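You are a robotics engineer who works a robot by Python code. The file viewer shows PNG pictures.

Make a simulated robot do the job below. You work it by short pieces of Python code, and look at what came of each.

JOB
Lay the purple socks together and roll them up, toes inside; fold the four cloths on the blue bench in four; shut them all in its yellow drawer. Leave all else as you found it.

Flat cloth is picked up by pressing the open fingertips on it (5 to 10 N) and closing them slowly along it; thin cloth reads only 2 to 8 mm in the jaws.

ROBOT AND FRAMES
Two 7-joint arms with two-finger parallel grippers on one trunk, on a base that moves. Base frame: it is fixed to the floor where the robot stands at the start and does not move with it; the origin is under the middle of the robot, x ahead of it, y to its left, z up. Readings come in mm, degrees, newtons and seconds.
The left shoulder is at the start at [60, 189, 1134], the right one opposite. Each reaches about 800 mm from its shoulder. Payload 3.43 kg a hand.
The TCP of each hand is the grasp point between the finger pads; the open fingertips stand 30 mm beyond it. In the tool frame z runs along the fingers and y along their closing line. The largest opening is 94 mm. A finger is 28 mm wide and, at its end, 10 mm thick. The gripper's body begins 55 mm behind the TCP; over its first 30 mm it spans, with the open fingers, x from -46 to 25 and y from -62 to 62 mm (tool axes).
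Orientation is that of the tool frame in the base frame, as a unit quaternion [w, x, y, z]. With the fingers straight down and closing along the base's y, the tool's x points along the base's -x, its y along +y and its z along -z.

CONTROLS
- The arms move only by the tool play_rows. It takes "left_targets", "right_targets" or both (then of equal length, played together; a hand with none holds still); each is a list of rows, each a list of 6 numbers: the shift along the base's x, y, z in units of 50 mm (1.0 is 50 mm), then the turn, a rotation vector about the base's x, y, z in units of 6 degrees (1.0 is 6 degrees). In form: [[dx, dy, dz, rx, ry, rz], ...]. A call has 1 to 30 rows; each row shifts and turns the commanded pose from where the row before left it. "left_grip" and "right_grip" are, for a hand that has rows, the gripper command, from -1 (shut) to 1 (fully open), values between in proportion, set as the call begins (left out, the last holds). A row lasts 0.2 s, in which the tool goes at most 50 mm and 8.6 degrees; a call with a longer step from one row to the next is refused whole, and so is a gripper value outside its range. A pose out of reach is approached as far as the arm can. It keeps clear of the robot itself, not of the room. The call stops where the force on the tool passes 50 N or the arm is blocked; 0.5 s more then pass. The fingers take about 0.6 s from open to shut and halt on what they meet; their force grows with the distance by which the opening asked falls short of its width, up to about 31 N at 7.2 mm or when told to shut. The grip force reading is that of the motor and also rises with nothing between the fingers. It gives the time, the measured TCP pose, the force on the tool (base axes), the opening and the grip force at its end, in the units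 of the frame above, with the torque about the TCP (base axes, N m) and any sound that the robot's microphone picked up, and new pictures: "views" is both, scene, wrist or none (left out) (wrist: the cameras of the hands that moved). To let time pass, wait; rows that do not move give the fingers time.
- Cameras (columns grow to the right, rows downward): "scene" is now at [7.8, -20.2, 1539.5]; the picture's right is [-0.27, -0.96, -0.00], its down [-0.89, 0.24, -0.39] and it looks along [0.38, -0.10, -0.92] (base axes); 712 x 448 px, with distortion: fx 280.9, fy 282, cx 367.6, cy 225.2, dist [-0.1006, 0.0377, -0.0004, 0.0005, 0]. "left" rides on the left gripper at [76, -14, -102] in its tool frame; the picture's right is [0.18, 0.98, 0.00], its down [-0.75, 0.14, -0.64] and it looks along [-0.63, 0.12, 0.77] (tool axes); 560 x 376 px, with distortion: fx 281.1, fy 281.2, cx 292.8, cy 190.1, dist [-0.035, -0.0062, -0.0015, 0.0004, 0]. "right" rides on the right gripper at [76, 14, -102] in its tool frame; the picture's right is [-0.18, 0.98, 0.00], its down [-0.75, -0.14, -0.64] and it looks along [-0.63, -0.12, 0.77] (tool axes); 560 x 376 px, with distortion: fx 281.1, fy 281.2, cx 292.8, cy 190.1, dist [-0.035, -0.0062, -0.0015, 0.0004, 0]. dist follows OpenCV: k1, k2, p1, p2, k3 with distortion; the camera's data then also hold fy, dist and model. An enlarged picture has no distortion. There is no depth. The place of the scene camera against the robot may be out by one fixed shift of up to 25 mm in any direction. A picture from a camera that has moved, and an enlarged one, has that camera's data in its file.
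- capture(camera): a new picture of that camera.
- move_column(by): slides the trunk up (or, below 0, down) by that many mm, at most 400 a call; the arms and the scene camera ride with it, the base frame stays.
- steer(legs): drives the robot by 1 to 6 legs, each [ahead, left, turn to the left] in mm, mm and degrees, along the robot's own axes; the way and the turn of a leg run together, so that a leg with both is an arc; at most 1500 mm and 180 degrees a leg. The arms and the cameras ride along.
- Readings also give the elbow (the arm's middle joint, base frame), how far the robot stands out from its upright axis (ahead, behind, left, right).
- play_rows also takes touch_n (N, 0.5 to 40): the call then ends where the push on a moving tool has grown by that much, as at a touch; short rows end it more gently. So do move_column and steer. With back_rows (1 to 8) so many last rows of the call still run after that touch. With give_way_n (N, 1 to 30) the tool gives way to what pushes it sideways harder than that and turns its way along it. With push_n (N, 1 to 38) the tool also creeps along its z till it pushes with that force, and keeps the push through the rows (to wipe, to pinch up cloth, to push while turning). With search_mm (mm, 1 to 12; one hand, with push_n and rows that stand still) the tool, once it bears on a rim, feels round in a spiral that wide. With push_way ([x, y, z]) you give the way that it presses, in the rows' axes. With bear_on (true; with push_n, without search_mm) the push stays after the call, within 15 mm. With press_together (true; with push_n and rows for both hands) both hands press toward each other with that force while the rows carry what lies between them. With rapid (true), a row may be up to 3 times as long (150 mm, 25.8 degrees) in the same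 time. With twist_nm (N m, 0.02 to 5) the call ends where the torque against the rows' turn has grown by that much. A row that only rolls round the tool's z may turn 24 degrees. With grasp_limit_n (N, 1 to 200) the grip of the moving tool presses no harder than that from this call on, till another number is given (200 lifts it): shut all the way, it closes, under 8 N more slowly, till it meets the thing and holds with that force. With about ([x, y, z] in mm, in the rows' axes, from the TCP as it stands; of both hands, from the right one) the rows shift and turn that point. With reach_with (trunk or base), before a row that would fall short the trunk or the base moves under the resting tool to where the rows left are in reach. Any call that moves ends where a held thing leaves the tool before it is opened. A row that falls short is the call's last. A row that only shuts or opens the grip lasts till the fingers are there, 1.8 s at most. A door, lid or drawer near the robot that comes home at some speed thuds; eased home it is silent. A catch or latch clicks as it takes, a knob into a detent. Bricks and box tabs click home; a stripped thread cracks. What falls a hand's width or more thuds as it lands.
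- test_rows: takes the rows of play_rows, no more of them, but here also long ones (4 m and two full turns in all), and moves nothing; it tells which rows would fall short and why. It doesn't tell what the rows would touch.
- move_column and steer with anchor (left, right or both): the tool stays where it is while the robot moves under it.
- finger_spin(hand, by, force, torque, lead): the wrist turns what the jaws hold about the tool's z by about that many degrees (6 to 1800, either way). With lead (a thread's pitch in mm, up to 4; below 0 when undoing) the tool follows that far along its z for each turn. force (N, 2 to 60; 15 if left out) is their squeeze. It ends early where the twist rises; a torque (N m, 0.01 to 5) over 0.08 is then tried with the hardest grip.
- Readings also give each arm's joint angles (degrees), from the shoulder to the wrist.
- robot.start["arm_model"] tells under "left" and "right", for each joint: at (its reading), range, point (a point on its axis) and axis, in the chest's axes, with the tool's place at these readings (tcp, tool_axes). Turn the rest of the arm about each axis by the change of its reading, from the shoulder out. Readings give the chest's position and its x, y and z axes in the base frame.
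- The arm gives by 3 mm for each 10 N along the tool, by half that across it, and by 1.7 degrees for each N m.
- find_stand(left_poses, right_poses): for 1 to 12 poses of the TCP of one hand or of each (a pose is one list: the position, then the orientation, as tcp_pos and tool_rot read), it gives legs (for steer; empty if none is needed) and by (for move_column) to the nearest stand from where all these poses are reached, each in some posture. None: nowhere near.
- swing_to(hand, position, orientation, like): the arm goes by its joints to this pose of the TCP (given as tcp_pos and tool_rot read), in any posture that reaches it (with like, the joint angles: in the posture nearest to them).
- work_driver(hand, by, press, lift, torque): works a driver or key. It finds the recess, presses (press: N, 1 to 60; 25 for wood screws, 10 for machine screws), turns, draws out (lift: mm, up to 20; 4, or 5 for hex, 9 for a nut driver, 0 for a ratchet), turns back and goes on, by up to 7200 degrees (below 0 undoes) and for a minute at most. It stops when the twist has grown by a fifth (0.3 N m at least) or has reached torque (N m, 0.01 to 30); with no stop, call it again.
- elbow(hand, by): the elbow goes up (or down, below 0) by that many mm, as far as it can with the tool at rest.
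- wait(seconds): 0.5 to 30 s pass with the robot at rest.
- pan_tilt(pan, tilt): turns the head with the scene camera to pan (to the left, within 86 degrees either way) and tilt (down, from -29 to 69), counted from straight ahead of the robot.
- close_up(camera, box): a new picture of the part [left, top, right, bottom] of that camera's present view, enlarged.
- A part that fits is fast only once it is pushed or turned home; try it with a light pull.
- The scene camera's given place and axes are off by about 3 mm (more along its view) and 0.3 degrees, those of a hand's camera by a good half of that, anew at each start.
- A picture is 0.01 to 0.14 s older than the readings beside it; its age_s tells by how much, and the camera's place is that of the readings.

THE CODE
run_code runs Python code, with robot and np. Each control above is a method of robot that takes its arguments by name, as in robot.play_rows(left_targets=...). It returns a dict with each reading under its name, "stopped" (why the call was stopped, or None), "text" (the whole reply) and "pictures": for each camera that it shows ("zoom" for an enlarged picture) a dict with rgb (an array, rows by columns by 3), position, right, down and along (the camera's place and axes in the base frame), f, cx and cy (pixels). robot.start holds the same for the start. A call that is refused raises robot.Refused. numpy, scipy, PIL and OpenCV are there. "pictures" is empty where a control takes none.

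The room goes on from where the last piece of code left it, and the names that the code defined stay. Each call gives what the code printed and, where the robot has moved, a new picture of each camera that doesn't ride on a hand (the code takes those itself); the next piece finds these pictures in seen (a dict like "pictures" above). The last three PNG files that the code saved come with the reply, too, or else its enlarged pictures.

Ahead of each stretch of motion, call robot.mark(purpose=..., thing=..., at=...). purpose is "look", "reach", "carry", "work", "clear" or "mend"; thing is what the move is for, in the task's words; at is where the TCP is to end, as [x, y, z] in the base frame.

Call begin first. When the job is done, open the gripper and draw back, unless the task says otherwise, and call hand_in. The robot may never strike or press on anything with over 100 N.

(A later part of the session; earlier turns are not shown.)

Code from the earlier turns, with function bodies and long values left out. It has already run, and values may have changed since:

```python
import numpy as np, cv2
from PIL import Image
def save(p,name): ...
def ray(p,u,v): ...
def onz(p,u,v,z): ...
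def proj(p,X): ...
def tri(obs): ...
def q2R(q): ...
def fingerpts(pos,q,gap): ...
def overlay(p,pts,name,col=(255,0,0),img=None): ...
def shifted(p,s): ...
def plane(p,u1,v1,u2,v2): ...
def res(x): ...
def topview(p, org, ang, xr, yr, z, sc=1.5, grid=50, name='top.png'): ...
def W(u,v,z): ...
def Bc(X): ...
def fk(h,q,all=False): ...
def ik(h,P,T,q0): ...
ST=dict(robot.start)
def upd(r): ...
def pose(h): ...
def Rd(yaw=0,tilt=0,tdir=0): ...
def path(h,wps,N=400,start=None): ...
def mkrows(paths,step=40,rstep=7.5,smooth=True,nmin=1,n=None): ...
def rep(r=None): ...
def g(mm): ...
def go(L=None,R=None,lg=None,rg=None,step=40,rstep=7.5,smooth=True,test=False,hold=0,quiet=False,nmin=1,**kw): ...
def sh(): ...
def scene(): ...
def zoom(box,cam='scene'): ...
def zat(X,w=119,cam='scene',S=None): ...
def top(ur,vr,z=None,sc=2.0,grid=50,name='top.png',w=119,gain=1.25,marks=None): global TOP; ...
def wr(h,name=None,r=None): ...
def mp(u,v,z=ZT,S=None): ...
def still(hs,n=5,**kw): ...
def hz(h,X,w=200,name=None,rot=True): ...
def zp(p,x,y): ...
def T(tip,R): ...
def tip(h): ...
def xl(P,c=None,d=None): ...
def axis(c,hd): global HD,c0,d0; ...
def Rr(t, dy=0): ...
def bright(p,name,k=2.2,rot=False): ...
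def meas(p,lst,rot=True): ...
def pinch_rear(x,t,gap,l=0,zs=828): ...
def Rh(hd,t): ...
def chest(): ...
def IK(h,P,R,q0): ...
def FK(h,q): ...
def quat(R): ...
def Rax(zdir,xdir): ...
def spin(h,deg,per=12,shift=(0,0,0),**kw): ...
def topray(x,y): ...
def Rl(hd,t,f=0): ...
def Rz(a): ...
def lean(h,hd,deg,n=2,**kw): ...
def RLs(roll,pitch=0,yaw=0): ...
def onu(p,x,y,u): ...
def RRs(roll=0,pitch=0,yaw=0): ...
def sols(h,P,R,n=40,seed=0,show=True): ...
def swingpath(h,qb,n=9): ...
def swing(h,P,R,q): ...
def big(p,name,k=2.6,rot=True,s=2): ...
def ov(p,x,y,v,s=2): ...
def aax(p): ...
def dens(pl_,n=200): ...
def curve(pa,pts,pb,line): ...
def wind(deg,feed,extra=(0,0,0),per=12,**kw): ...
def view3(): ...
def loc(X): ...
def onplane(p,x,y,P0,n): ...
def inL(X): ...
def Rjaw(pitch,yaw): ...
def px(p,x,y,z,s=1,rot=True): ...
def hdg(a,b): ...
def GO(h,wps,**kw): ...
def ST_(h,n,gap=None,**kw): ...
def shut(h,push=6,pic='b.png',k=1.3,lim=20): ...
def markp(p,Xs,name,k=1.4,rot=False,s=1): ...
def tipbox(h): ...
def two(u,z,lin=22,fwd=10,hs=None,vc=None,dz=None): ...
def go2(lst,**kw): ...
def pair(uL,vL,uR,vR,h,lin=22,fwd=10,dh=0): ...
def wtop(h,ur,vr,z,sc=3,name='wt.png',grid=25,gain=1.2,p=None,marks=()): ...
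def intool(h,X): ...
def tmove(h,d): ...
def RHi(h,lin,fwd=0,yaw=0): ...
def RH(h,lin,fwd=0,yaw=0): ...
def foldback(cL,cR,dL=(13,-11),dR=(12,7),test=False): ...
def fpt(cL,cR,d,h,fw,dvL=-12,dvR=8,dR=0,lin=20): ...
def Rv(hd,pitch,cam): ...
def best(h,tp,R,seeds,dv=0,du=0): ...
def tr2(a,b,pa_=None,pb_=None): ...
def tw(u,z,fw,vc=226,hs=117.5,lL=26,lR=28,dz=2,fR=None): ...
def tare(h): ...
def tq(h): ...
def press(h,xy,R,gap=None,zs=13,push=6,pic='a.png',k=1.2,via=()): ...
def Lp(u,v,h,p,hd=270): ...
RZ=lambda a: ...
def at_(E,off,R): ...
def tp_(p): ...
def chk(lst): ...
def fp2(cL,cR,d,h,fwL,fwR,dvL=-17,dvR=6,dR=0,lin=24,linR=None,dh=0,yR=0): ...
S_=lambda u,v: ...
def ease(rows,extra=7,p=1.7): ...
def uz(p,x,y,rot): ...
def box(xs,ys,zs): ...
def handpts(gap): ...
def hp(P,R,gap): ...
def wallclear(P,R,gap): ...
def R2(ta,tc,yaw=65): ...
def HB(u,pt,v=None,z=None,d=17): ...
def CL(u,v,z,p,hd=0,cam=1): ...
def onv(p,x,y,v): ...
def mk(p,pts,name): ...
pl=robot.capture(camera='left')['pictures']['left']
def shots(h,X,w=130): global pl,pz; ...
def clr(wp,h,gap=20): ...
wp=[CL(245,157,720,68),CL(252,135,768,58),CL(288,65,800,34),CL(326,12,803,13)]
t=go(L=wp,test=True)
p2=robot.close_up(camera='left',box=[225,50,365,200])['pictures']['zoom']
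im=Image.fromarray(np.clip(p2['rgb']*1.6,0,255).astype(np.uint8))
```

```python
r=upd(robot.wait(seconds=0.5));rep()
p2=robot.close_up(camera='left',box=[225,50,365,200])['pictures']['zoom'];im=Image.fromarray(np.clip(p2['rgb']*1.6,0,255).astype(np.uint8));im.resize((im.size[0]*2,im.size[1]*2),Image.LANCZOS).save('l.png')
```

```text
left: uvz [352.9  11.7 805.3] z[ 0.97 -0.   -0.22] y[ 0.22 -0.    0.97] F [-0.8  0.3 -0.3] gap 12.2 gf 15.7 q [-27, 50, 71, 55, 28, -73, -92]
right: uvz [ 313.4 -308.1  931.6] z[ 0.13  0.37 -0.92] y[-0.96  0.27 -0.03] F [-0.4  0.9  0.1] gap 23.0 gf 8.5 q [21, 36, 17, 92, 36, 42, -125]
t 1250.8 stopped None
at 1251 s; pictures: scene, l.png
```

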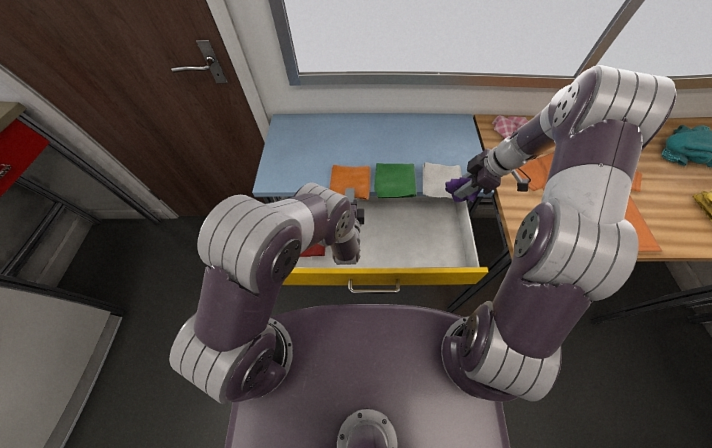

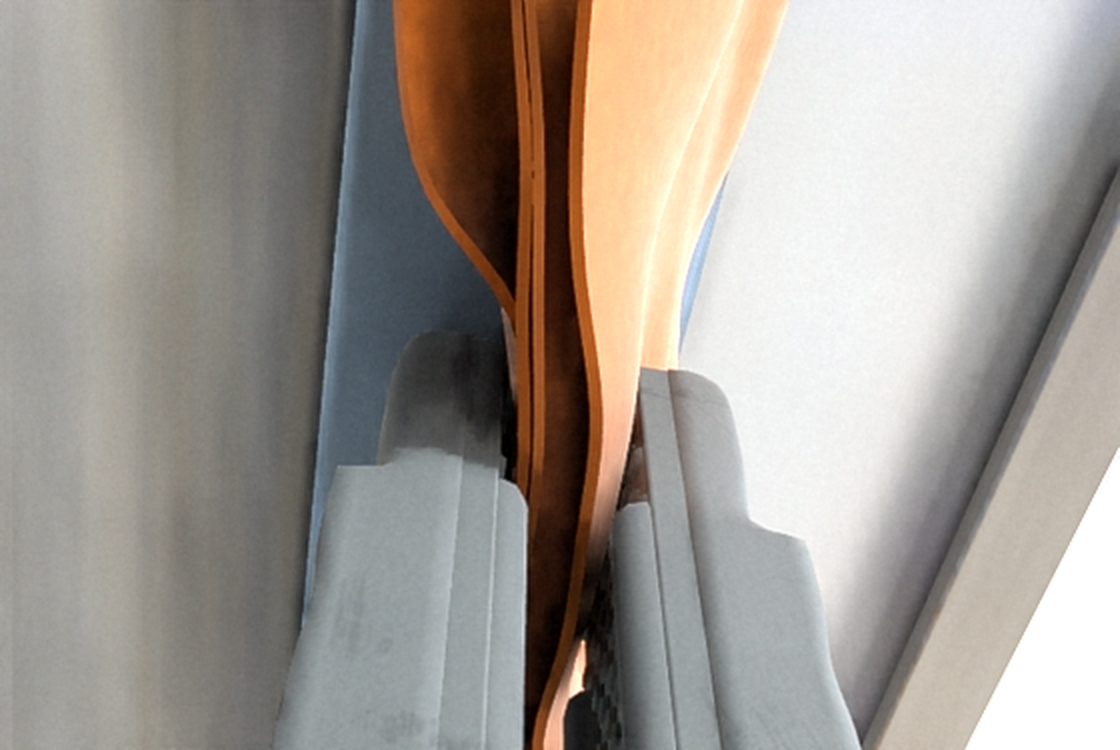

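```python
for a in ((398,0),(410,160),(450,225),(513,305),(515,400)):
    print(a,[onv(p2,a[0]/2,a[1]/2,v).tolist() for v in (15,25,35,50)])
print('mid layers',[onv(p2,525/2,300/2,v).tolist() for v in (25,35,50)])
print('corner',[onv(pl,525/2,42/2,v).tolist() for v in (60,68,76)])
pz=zat(W(365,0,795),w=60);Image.fromarray(pz['rgb']).resize((1424,898),Image.LANCZOS).save('z.png')
```

```text
(398, 0) [[525.0, 15.0, 733.5], [487.4, 25.0, 744.4], [449.9, 35.0, 755.3], [393.6, 50.0, 771.7]]
(410, 160) [[447.3, 15.0, 760.4], [420.4, 25.0, 767.6], [393.4, 35.0, 774.9], [352.9, 50.0, 785.7]]
(450, 225) [[428.4, 15.0, 772.0], [404.0, 25.0, 777.7], [379.6, 35.0, 783.4], [343.0, 50.0, 791.8]]
(513, 305) [[409.7, 15.0, 785.6], [387.8, 25.0, 789.4], [366.0, 35.0, 793.3], [333.2, 50.0, 799.0]]
(515, 400) [[386.4, 15.0, 791.8], [367.7, 25.0, 794.8], [349.0, 35.0, 797.7], [321.0, 50.0, 802.2]]
mid layers [[389.8, 25.0, 790.3], [367.7, 35.0, 794.0], [334.4, 50.0, 799.5]]
corner [[407.2, 60.0, 765.9], [362.8, 68.0, 779.3], [318.4, 76.0, 792.7]]
at 1251 s; pictures: z.png
```

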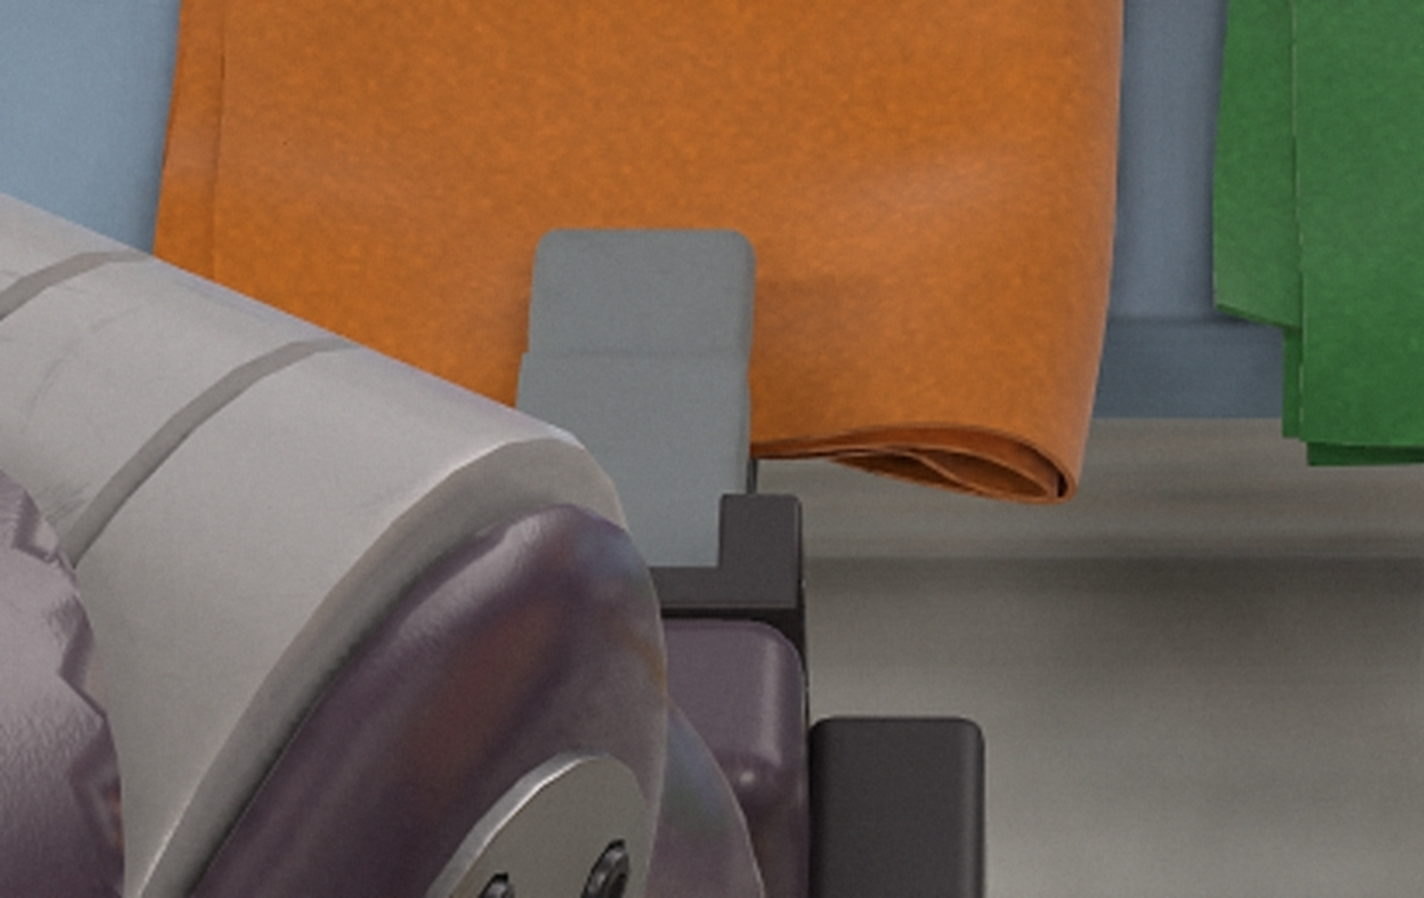

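```python
r=ST_('left',3,gap=0,grasp_limit_n=200)
p2=robot.close_up(camera='left',box=[225,50,365,200])['pictures']['zoom'];im=Image.fromarray(np.clip(p2['rgb']*1.6,0,255).astype(np.uint8));im.resize((im.size[0]*2,im.size[1]*2),Image.LANCZOS).save('l.png')
pz=zat(W(365,0,795),w=60);Image.fromarray(pz['rgb']).resize((1424,898),Image.LANCZOS).save('z.png')
```

```text
left: uvz [353.5  11.7 805.1] z[ 0.98 -0.01 -0.22] y[ 0.22 -0.    0.98] F [-0.7  0.2  0.3] gap 9.1 gf 31.1 q [-27, 50, 70, 55, 28, -74, -92]
right: uvz [ 313.4 -308.   931.6] z[ 0.13  0.37 -0.92] y[-0.96  0.27 -0.03] F [-0.5  0.8  0. ] gap 23.0 gf 8.9 q [21, 36, 17, 92, 36, 42, -125]
t 1251.9 stopped None
["left joints allow a turn about the tool's z of: [80.0, -270.0]"]
at 1252 s; pictures: scene, l.png, z.png
```

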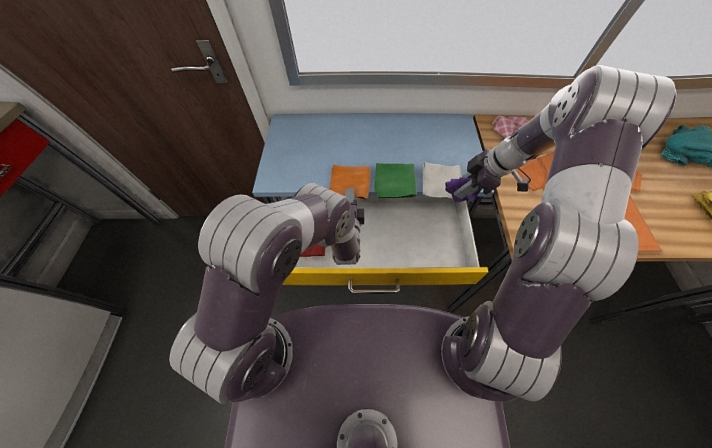

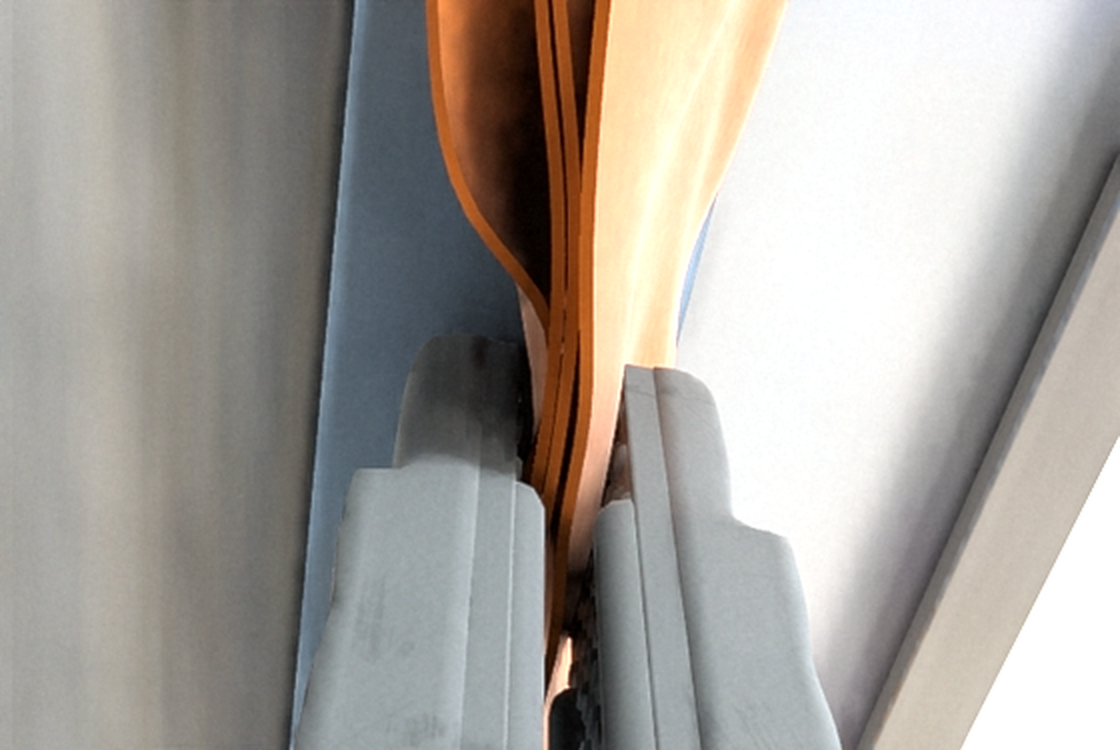

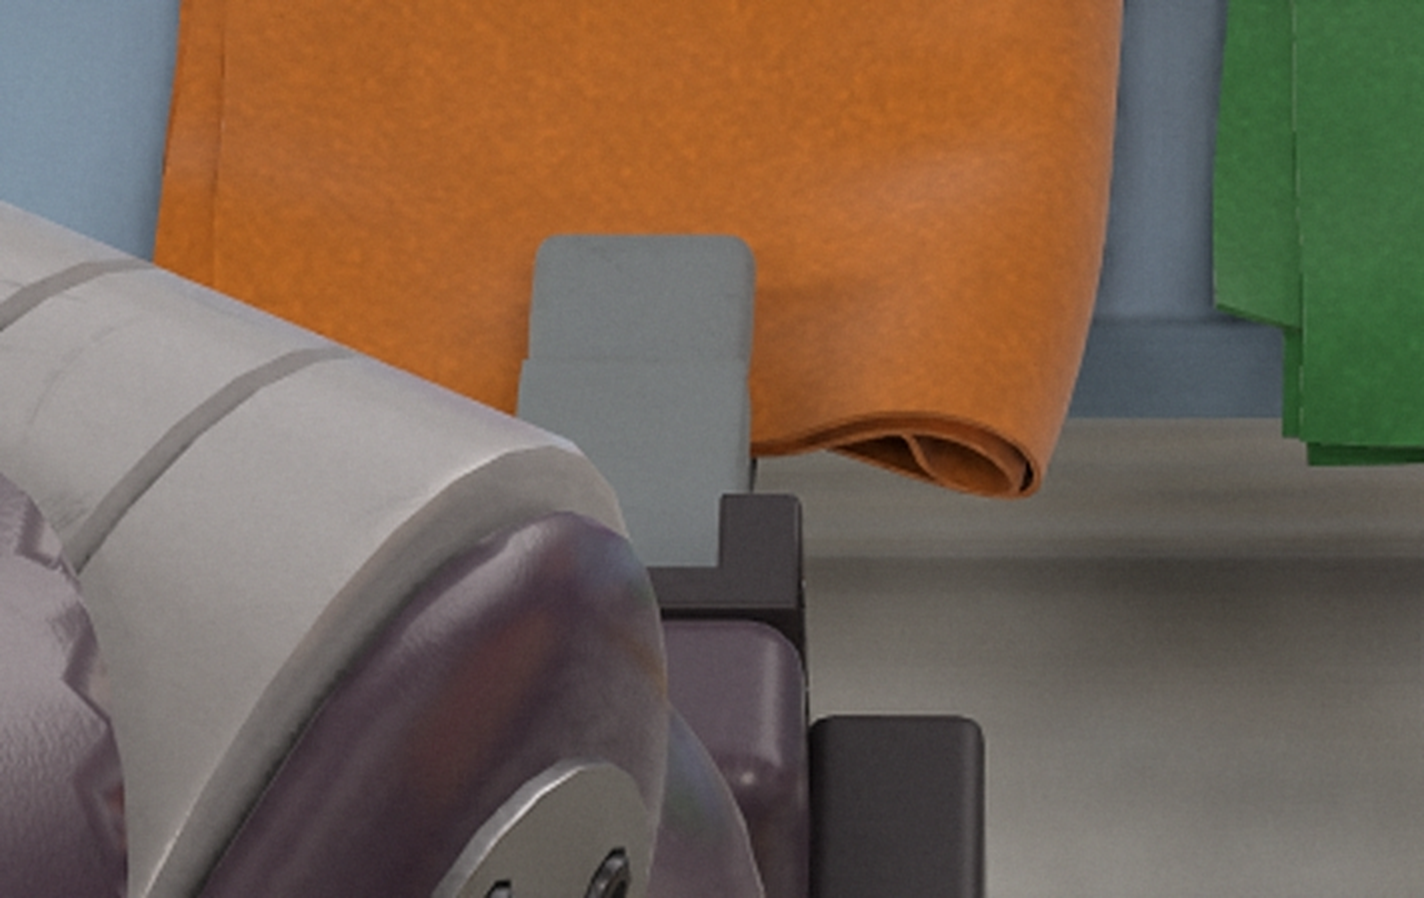

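```python
robot.mark(purpose='carry',thing='orange cloth',at=CL(251,12,693,66)[0].tolist())
r=go(L=[CL(368,12,815,18,0),CL(338,13,850,25,0),CL(314,14,870,30,-3)],step=14)
shots('left',(350,10,810),130)
```

```text
left: uvz [286.6  15.  885.3] z[ 0.86 -0.05 -0.5 ] y[ 0.5  -0.02  0.87] F [-0.4  0.3 -0.6] gap 9.1 gf 31.0 q [-29, 14, 73, 89, 28, -56, -92]
right: uvz [ 313.1 -307.9  931.7] z[ 0.13  0.37 -0.92] y[-0.96  0.27 -0.03] F [-0.2  0.6  0.4] gap 23.0 gf 9.3 q [21, 36, 17, 92, 36, 42, -125]
t 1253.9 stopped None
["left joints allow a turn about the tool's z of: [80.0, -270.0]"]
at 1256 s; pictures: scene, l.png, z.png
```

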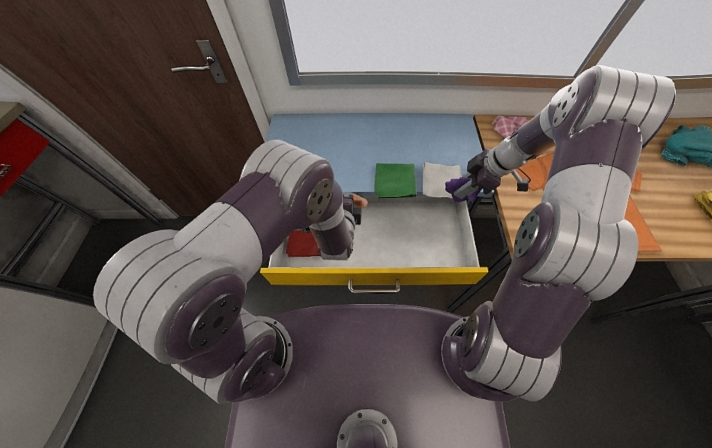

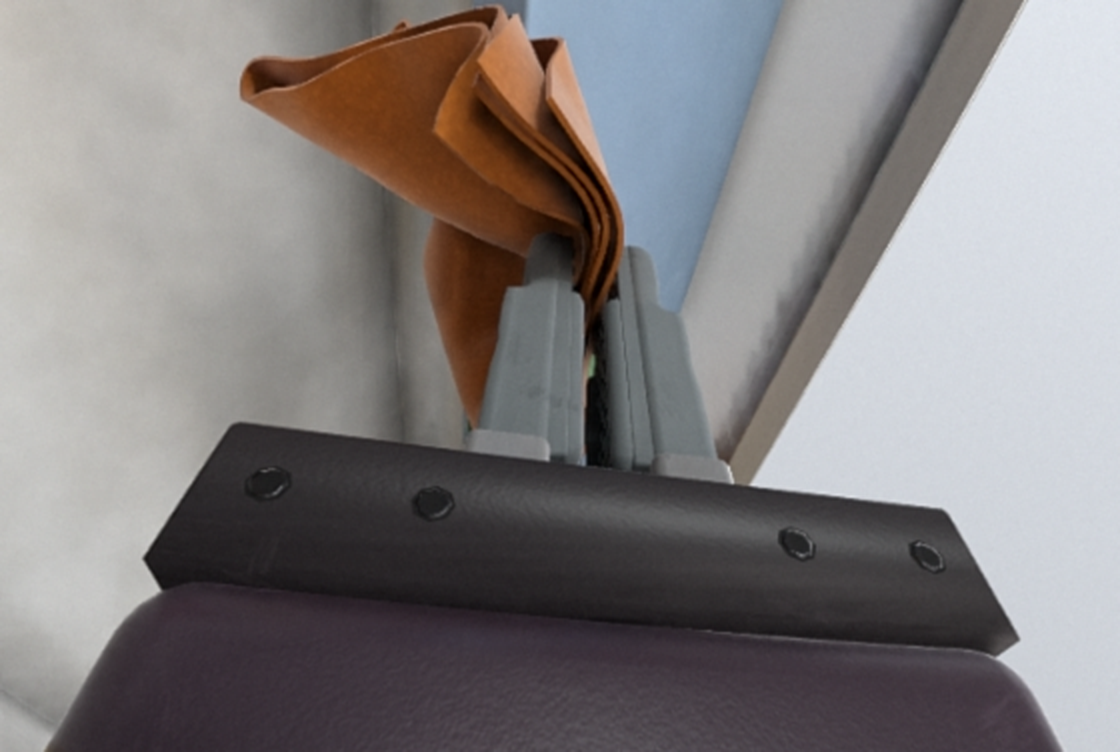

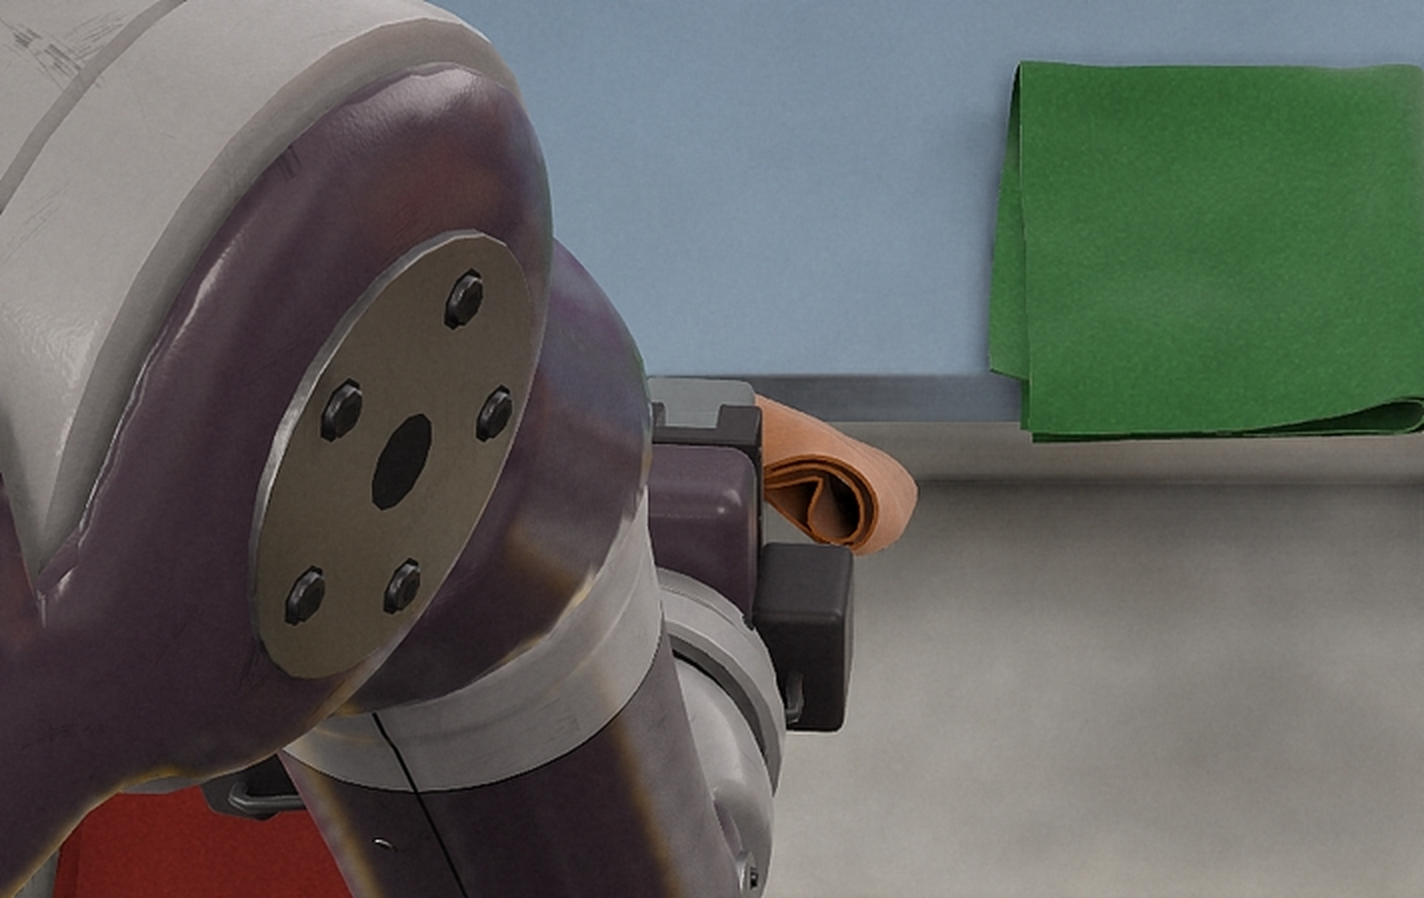

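```python
tl=tip('left');print(tl)
def along(p,x,y,zs):
    return [(Bc(onz(p,x/2,y/2,z)).round().astype(int).tolist(),int(np.linalg.norm(Bc(onz(p,x/2,y/2,z))-tl))) for z in zs]
for a in ((245,80),(400,25),(430,215),(427,270),(475,425),(435,130),(490,10)): print(a,along(pl,*a,(840,810,790,770,755)))
print(along(pz,917,495,(830,800,770)))
p2=robot.close_up(camera='left',box=[100,0,380,188])['pictures']['zoom'];im=Image.fromarray(np.clip(p2['rgb']*1.3,0,255).astype(np.uint8));im.resize((im.size[0]*2,im.size[1]*2),Image.LANCZOS).save('l.png')
pr=robot.capture(camera='right')['pictures']['right']; Image.fromarray(pr['rgb']).resize((1120,752),Image.LANCZOS).save('r.png')
```

```text
[312.5293959   13.58189222 870.26080616]
(245, 80) [([247, 67, 840], 89), ([266, 56, 810], 87), ([278, 49, 790], 94), ([291, 42, 770], 106), ([300, 37, 755], 118)]
(400, 25) [([278, 71, 840], 73), ([308, 62, 810], 77), ([328, 56, 790], 92), ([348, 50, 770], 112), ([363, 45, 755], 129)]
(430, 215) [([284, 32, 840], 45), ([317, 9, 810], 60), ([338, -6, 790], 86), ([360, -22, 770], 116), ([376, -33, 755], 139)]
(427, 270) [([283, 18, 840], 42), ([315, -10, 810], 64), ([336, -29, 790], 93), ([357, -48, 770], 125), ([373, -62, 755], 150)]
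(475, 425) [([305, -56, 840], 76), ([345, -112, 810], 142), ([371, -148, 790], 190), ([398, -185, 770], 238), ([417, -213, 755], 274)]
(435, 130) [([286, 51, 840], 54), ([320, 35, 810], 64), ([342, 24, 790], 85), ([364, 13, 770], 112), ([380, 5, 755], 133)]
(490, 10) [([303, 72, 840], 66), ([342, 63, 810], 83), ([368, 57, 790], 107), ([394, 51, 770], 134), ([414, 47, 755], 157)]
[([320, -46, 830], 72), ([341, -46, 800], 96), ([361, -46, 770], 126)]
at 1256 s; pictures: l.png, r.png
```

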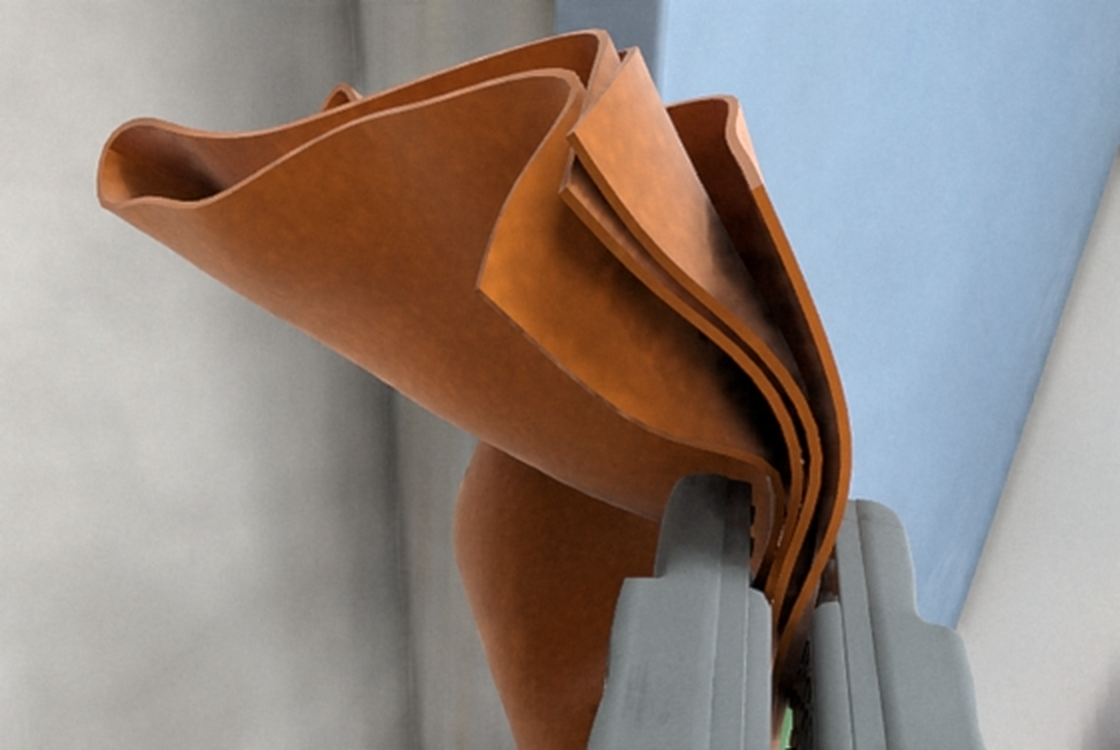

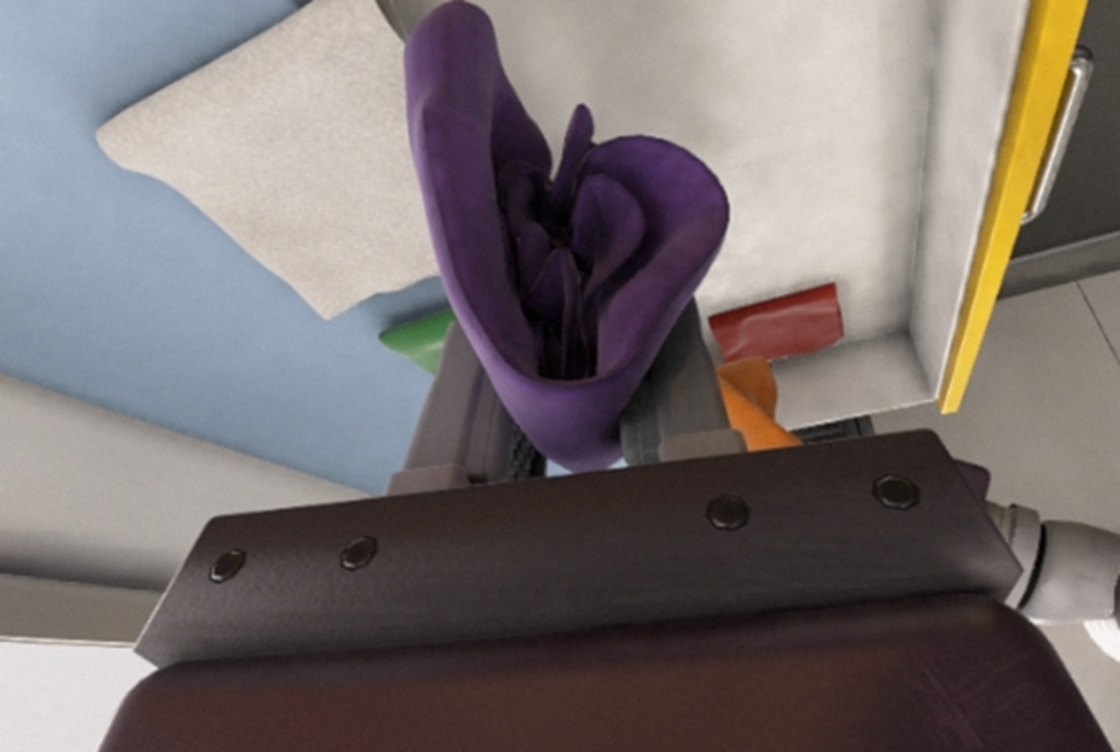

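```python
wp=[CL(325,14,845,52,-3),CL(350,14,800,73,-4)]
for p in wp:
    H=hp(p[0],p[1],9);m=H[:,2]<815;print(H[m][:,0].max() if m.any() else None)
t=go(L=wp,test=True)
if 'every row' in t['text']: r=go(L=wp,step=16,rstep=6)
shots('left',(350,10,740),130)
```

```text
None
364.80923169421544
6 left hand would fall short: row 6 (row 6: the arm can't take that pose from this posture; short by 7.0 mm and 2.0 degrees; another posture of the arm reaches the last pose; with reach_with the robot looks for a place from which the rows are in reach)
at 1256 s; pictures: scene, l.png, z.png
```

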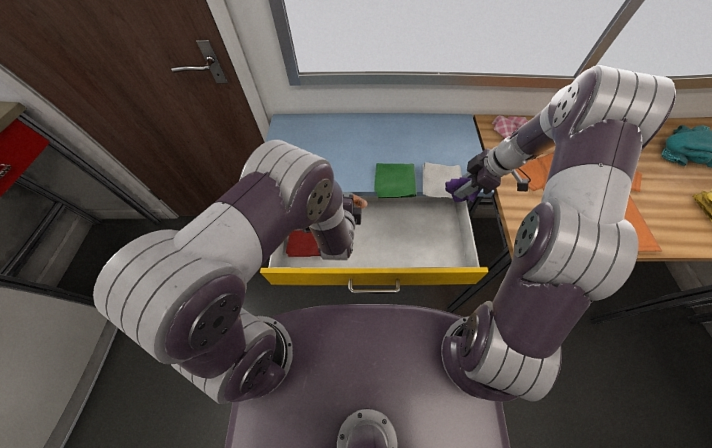

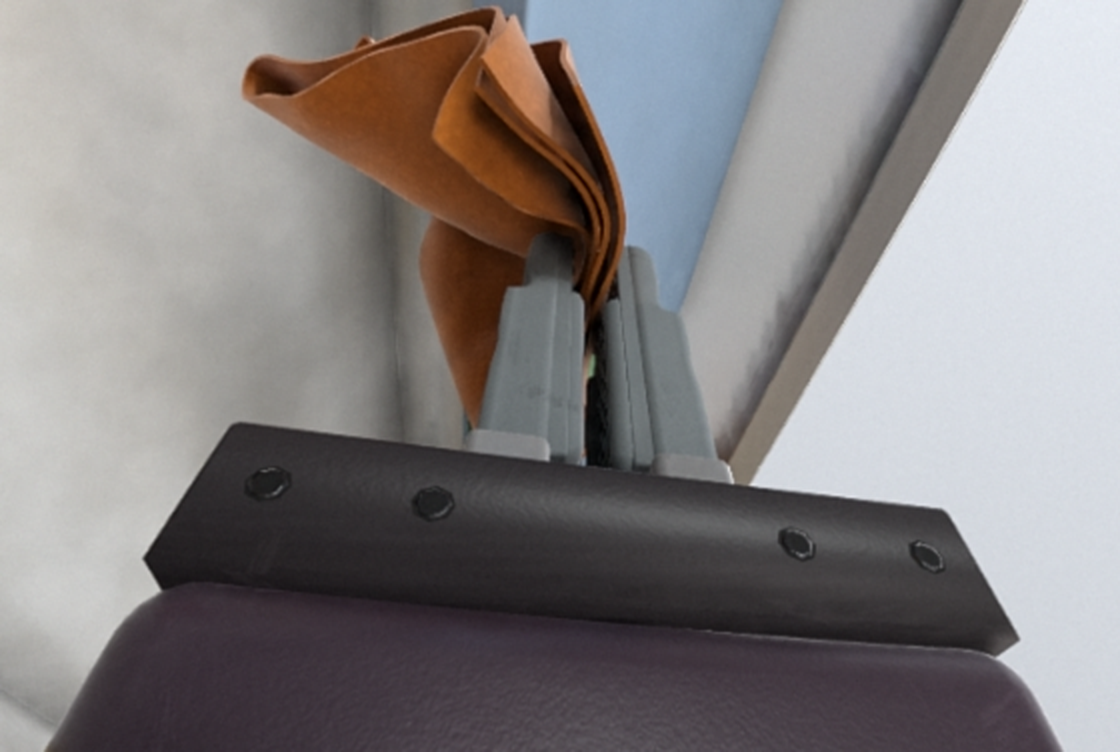

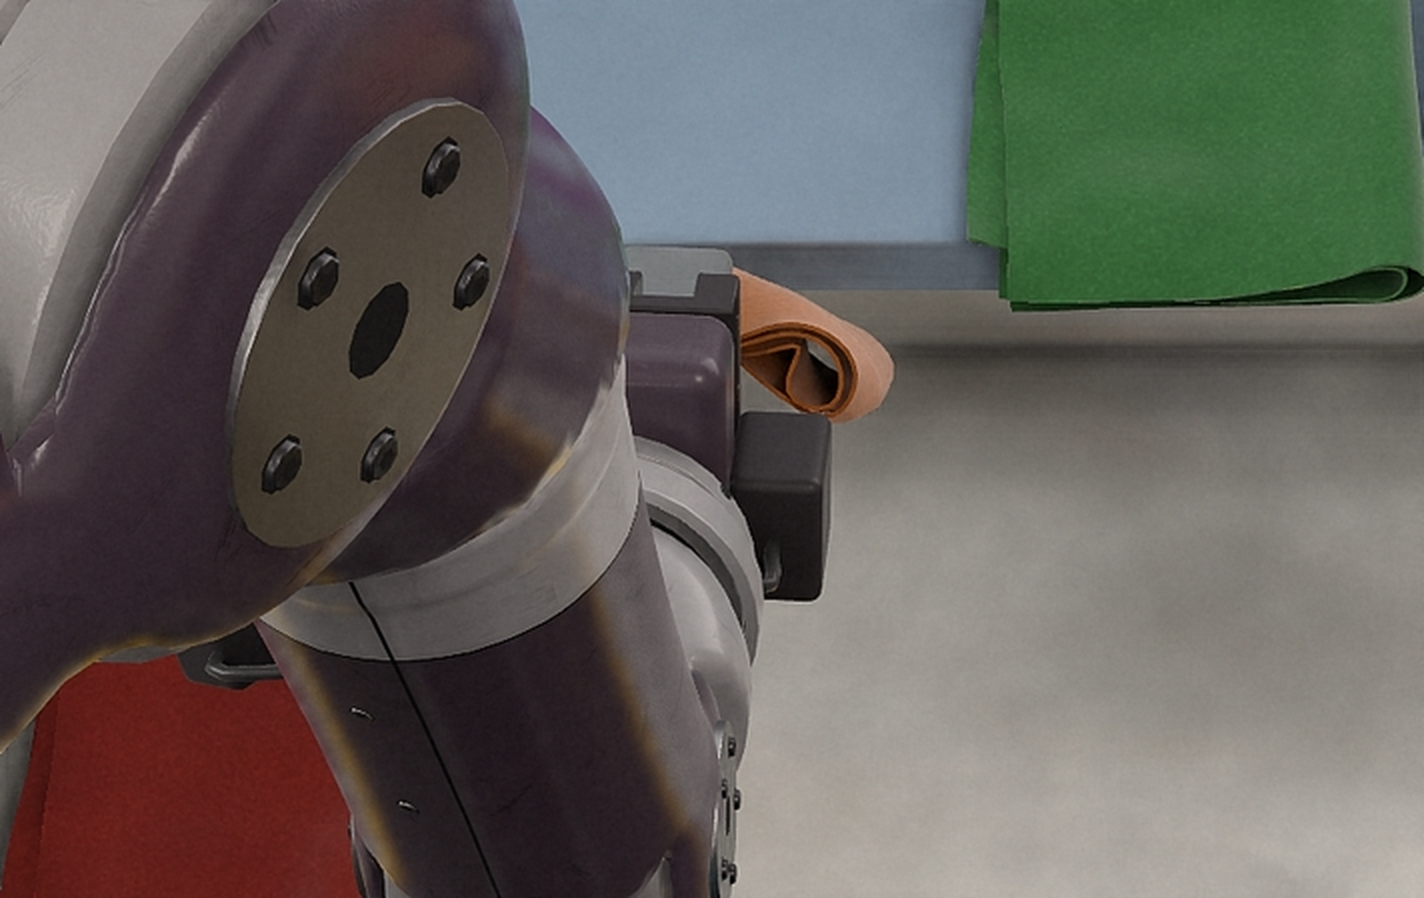

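```python
for p_,hd in ((68,-4),(64,-4),(60,-4),(68,6),(68,-15)):
    wp=[CL(325,14,845,48,hd/2),CL(352,14,797,p_,hd)]
    print(p_,hd,IK('left',*wp[-1],np.array(ST['left_joint angles'],float))[0].round(),end=' ')
    t=go(L=wp,test=True,step=16,rstep=6)
```

```text
68 -4 [ -19.   50.   16.   96.   58.   -7. -134.] 7 every row is in reach
64 -4 [ -19.   41.   35.   86.   44.  -10. -120.] 7 every row is in reach
60 -4 [ -20.   35.   47.   80.   37.  -14. -112.] 7 every row is in reach
68 6 [ -21.   52.   13.   96.   83.  -10. -148.] 7 every row is in reach
68 -15 [-16.  30.  57.  65.  -7.   5. -82.] 7 every row is in reach
at 1256 s; pictures: scene
```

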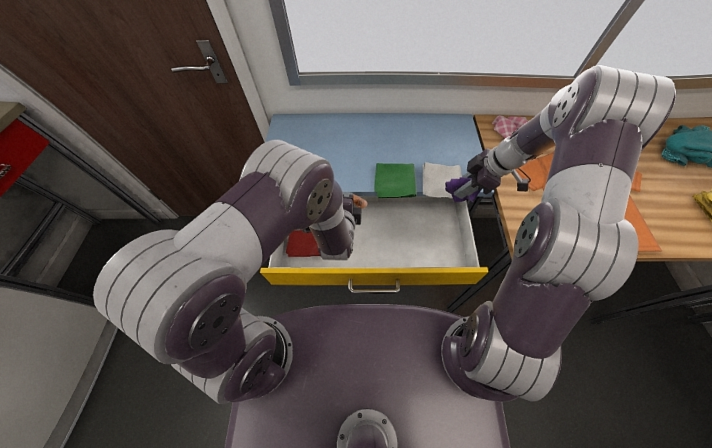

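```python
wp=[CL(325,14,845,48,-4),CL(352,14,797,66,-8)]
t=go(L=wp,test=True,step=16,rstep=6)
if 'every row' in t['text']: r=go(L=wp,step=16,rstep=6)
shots('left',(350,10,740),130)
```

```text
7 every row is in reach
left: uvz [341.1  15.8 823.3] z[ 0.4  -0.05 -0.91] y[ 0.9  -0.13  0.41] F [ 0.1 -0.2 -0.9] gap 5.1 gf 21.7 q [-18, 41, 34, 86, 44, -6, -125]
right: uvz [ 313.8 -307.9  931.5] z[ 0.13  0.37 -0.92] y[-0.96  0.27 -0.03] F [-0.6  0.8 -0.5] gap 23.0 gf 9.5 q [21, 36, 17, 92, 36, 41, -125]
t 1258.0 stopped None
["left joints allow a turn about the tool's z of: [60.0, -360.0]"]
at 1259 s; pictures: scene, l.png, z.png
```

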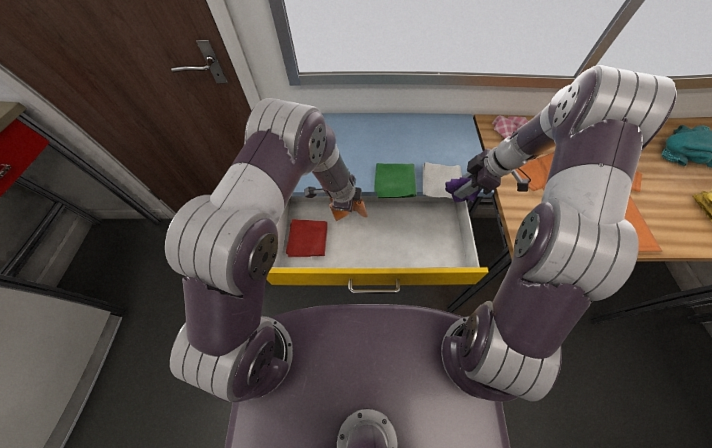

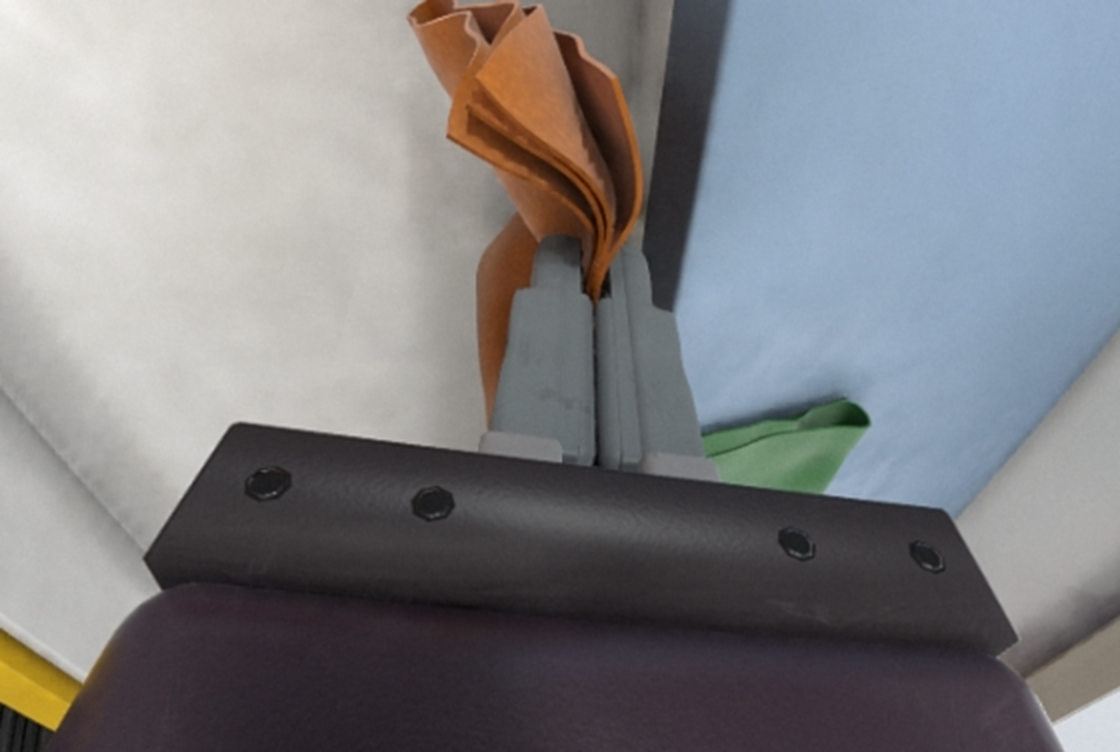

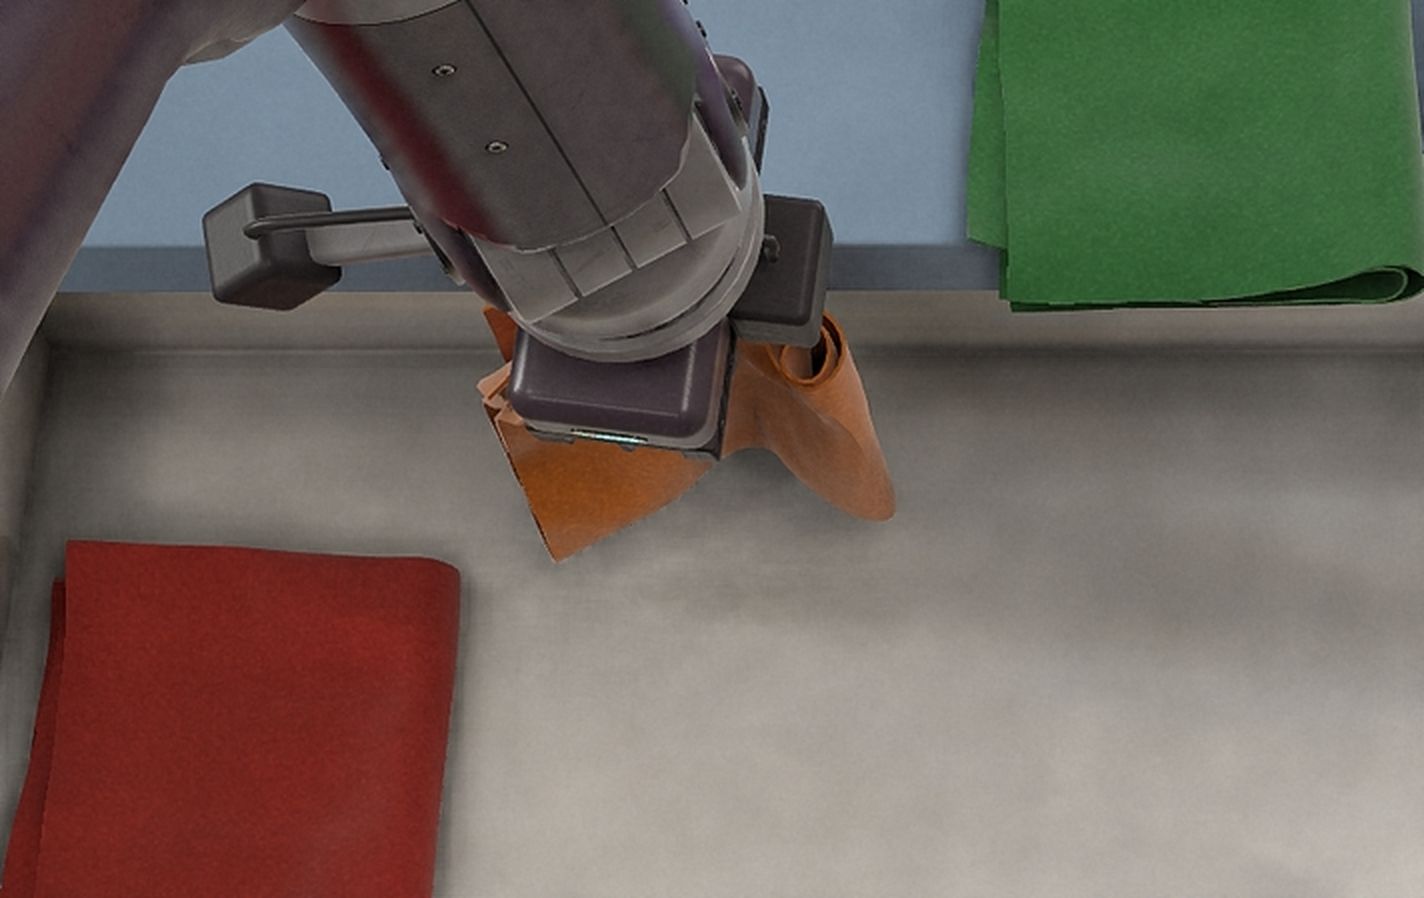

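```python
def t2(pA,a,pB,b):
    X,e=tri([(pA,a[0]/2,a[1]/2),(pB,b[0]/2,b[1]/2)]);return Bc(X).round(1),np.round(e,1)
print('left corner',t2(pz,(555,560),pl,(410,20)))
print('mid',t2(pz,(750,447),pl,(515,215)))
print('right',t2(pz,(885,515),pl,(487,425)))
for a in((555,560),(750,447),(885,515)):print([Bc(onz(pz,a[0]/2,a[1]/2,z)).round().tolist() for z in (670,685)])
print('red far', Bc(onz(pz,33,270,675)).round(),Bc(onz(pz,230,285,675)).round())
print(tip('left'))
```

```text
left corner (array([328.7,  60.1, 710.4]), array([0.9, 0.9]))
mid (array([356. ,   0. , 729.1]), array([2.4, 2.4]))
right (array([317.2, -45.5, 774.5]), array([9.9, 9.9]))
[[353.0, 65.0, 670.0], [344.0, 63.0, 685.0]]
[[397.0, 2.0, 670.0], [387.0, 2.0, 685.0]]
[[370.0, -42.0, 670.0], [361.0, -42.0, 685.0]]
red far [358. 223. 675.] [347.  94. 675.]
[353.20816609  14.25523922 795.87968061]
at 1259 s; pictures: none, as the robot has not moved
```

```python
wp=[CL(351,14,780,66,-7),CL(331,13,765,64,-6),CL(300,12,743,63,-4),CL(272,11,719,64,-2),CL(254,11,701,67,0),CL(247,11,693,69,0)]
clr(wp[-2:],'left')
t=go(L=wp,test=True,step=11,rstep=4)
if 'every row' in t['text']: r=go(L=wp,step=11,rstep=4)
shots('left',(300,10,690),150)
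```

```text
cam low [178.  69. 794.] rear 167.0 low 693.0
cam low [174.  69. 788.] rear 163.0 low 686.0
14 every row is in reach
left: uvz [236.2  10.4 721.5] z[ 0.36  0.   -0.93] y[0.93 0.   0.36] F [-0.5  0.5 -0.3] gap 5.1 gf 21.9 q [-27, 39, 66, 70, 36, -16, -99]
right: uvz [ 313.6 -308.2  931.4] z[ 0.13  0.37 -0.92] y[-0.96  0.27 -0.03] F [-0.7  0.5 -0.1] gap 23.0 gf 9.1 q [21, 37, 16, 93, 37, 41, -126]
t 1262.5 stopped None
["left joints allow a turn about the tool's z of: [80.0, -330.0]"]
at 1263 s; pictures: scene, l.png, z.png
```

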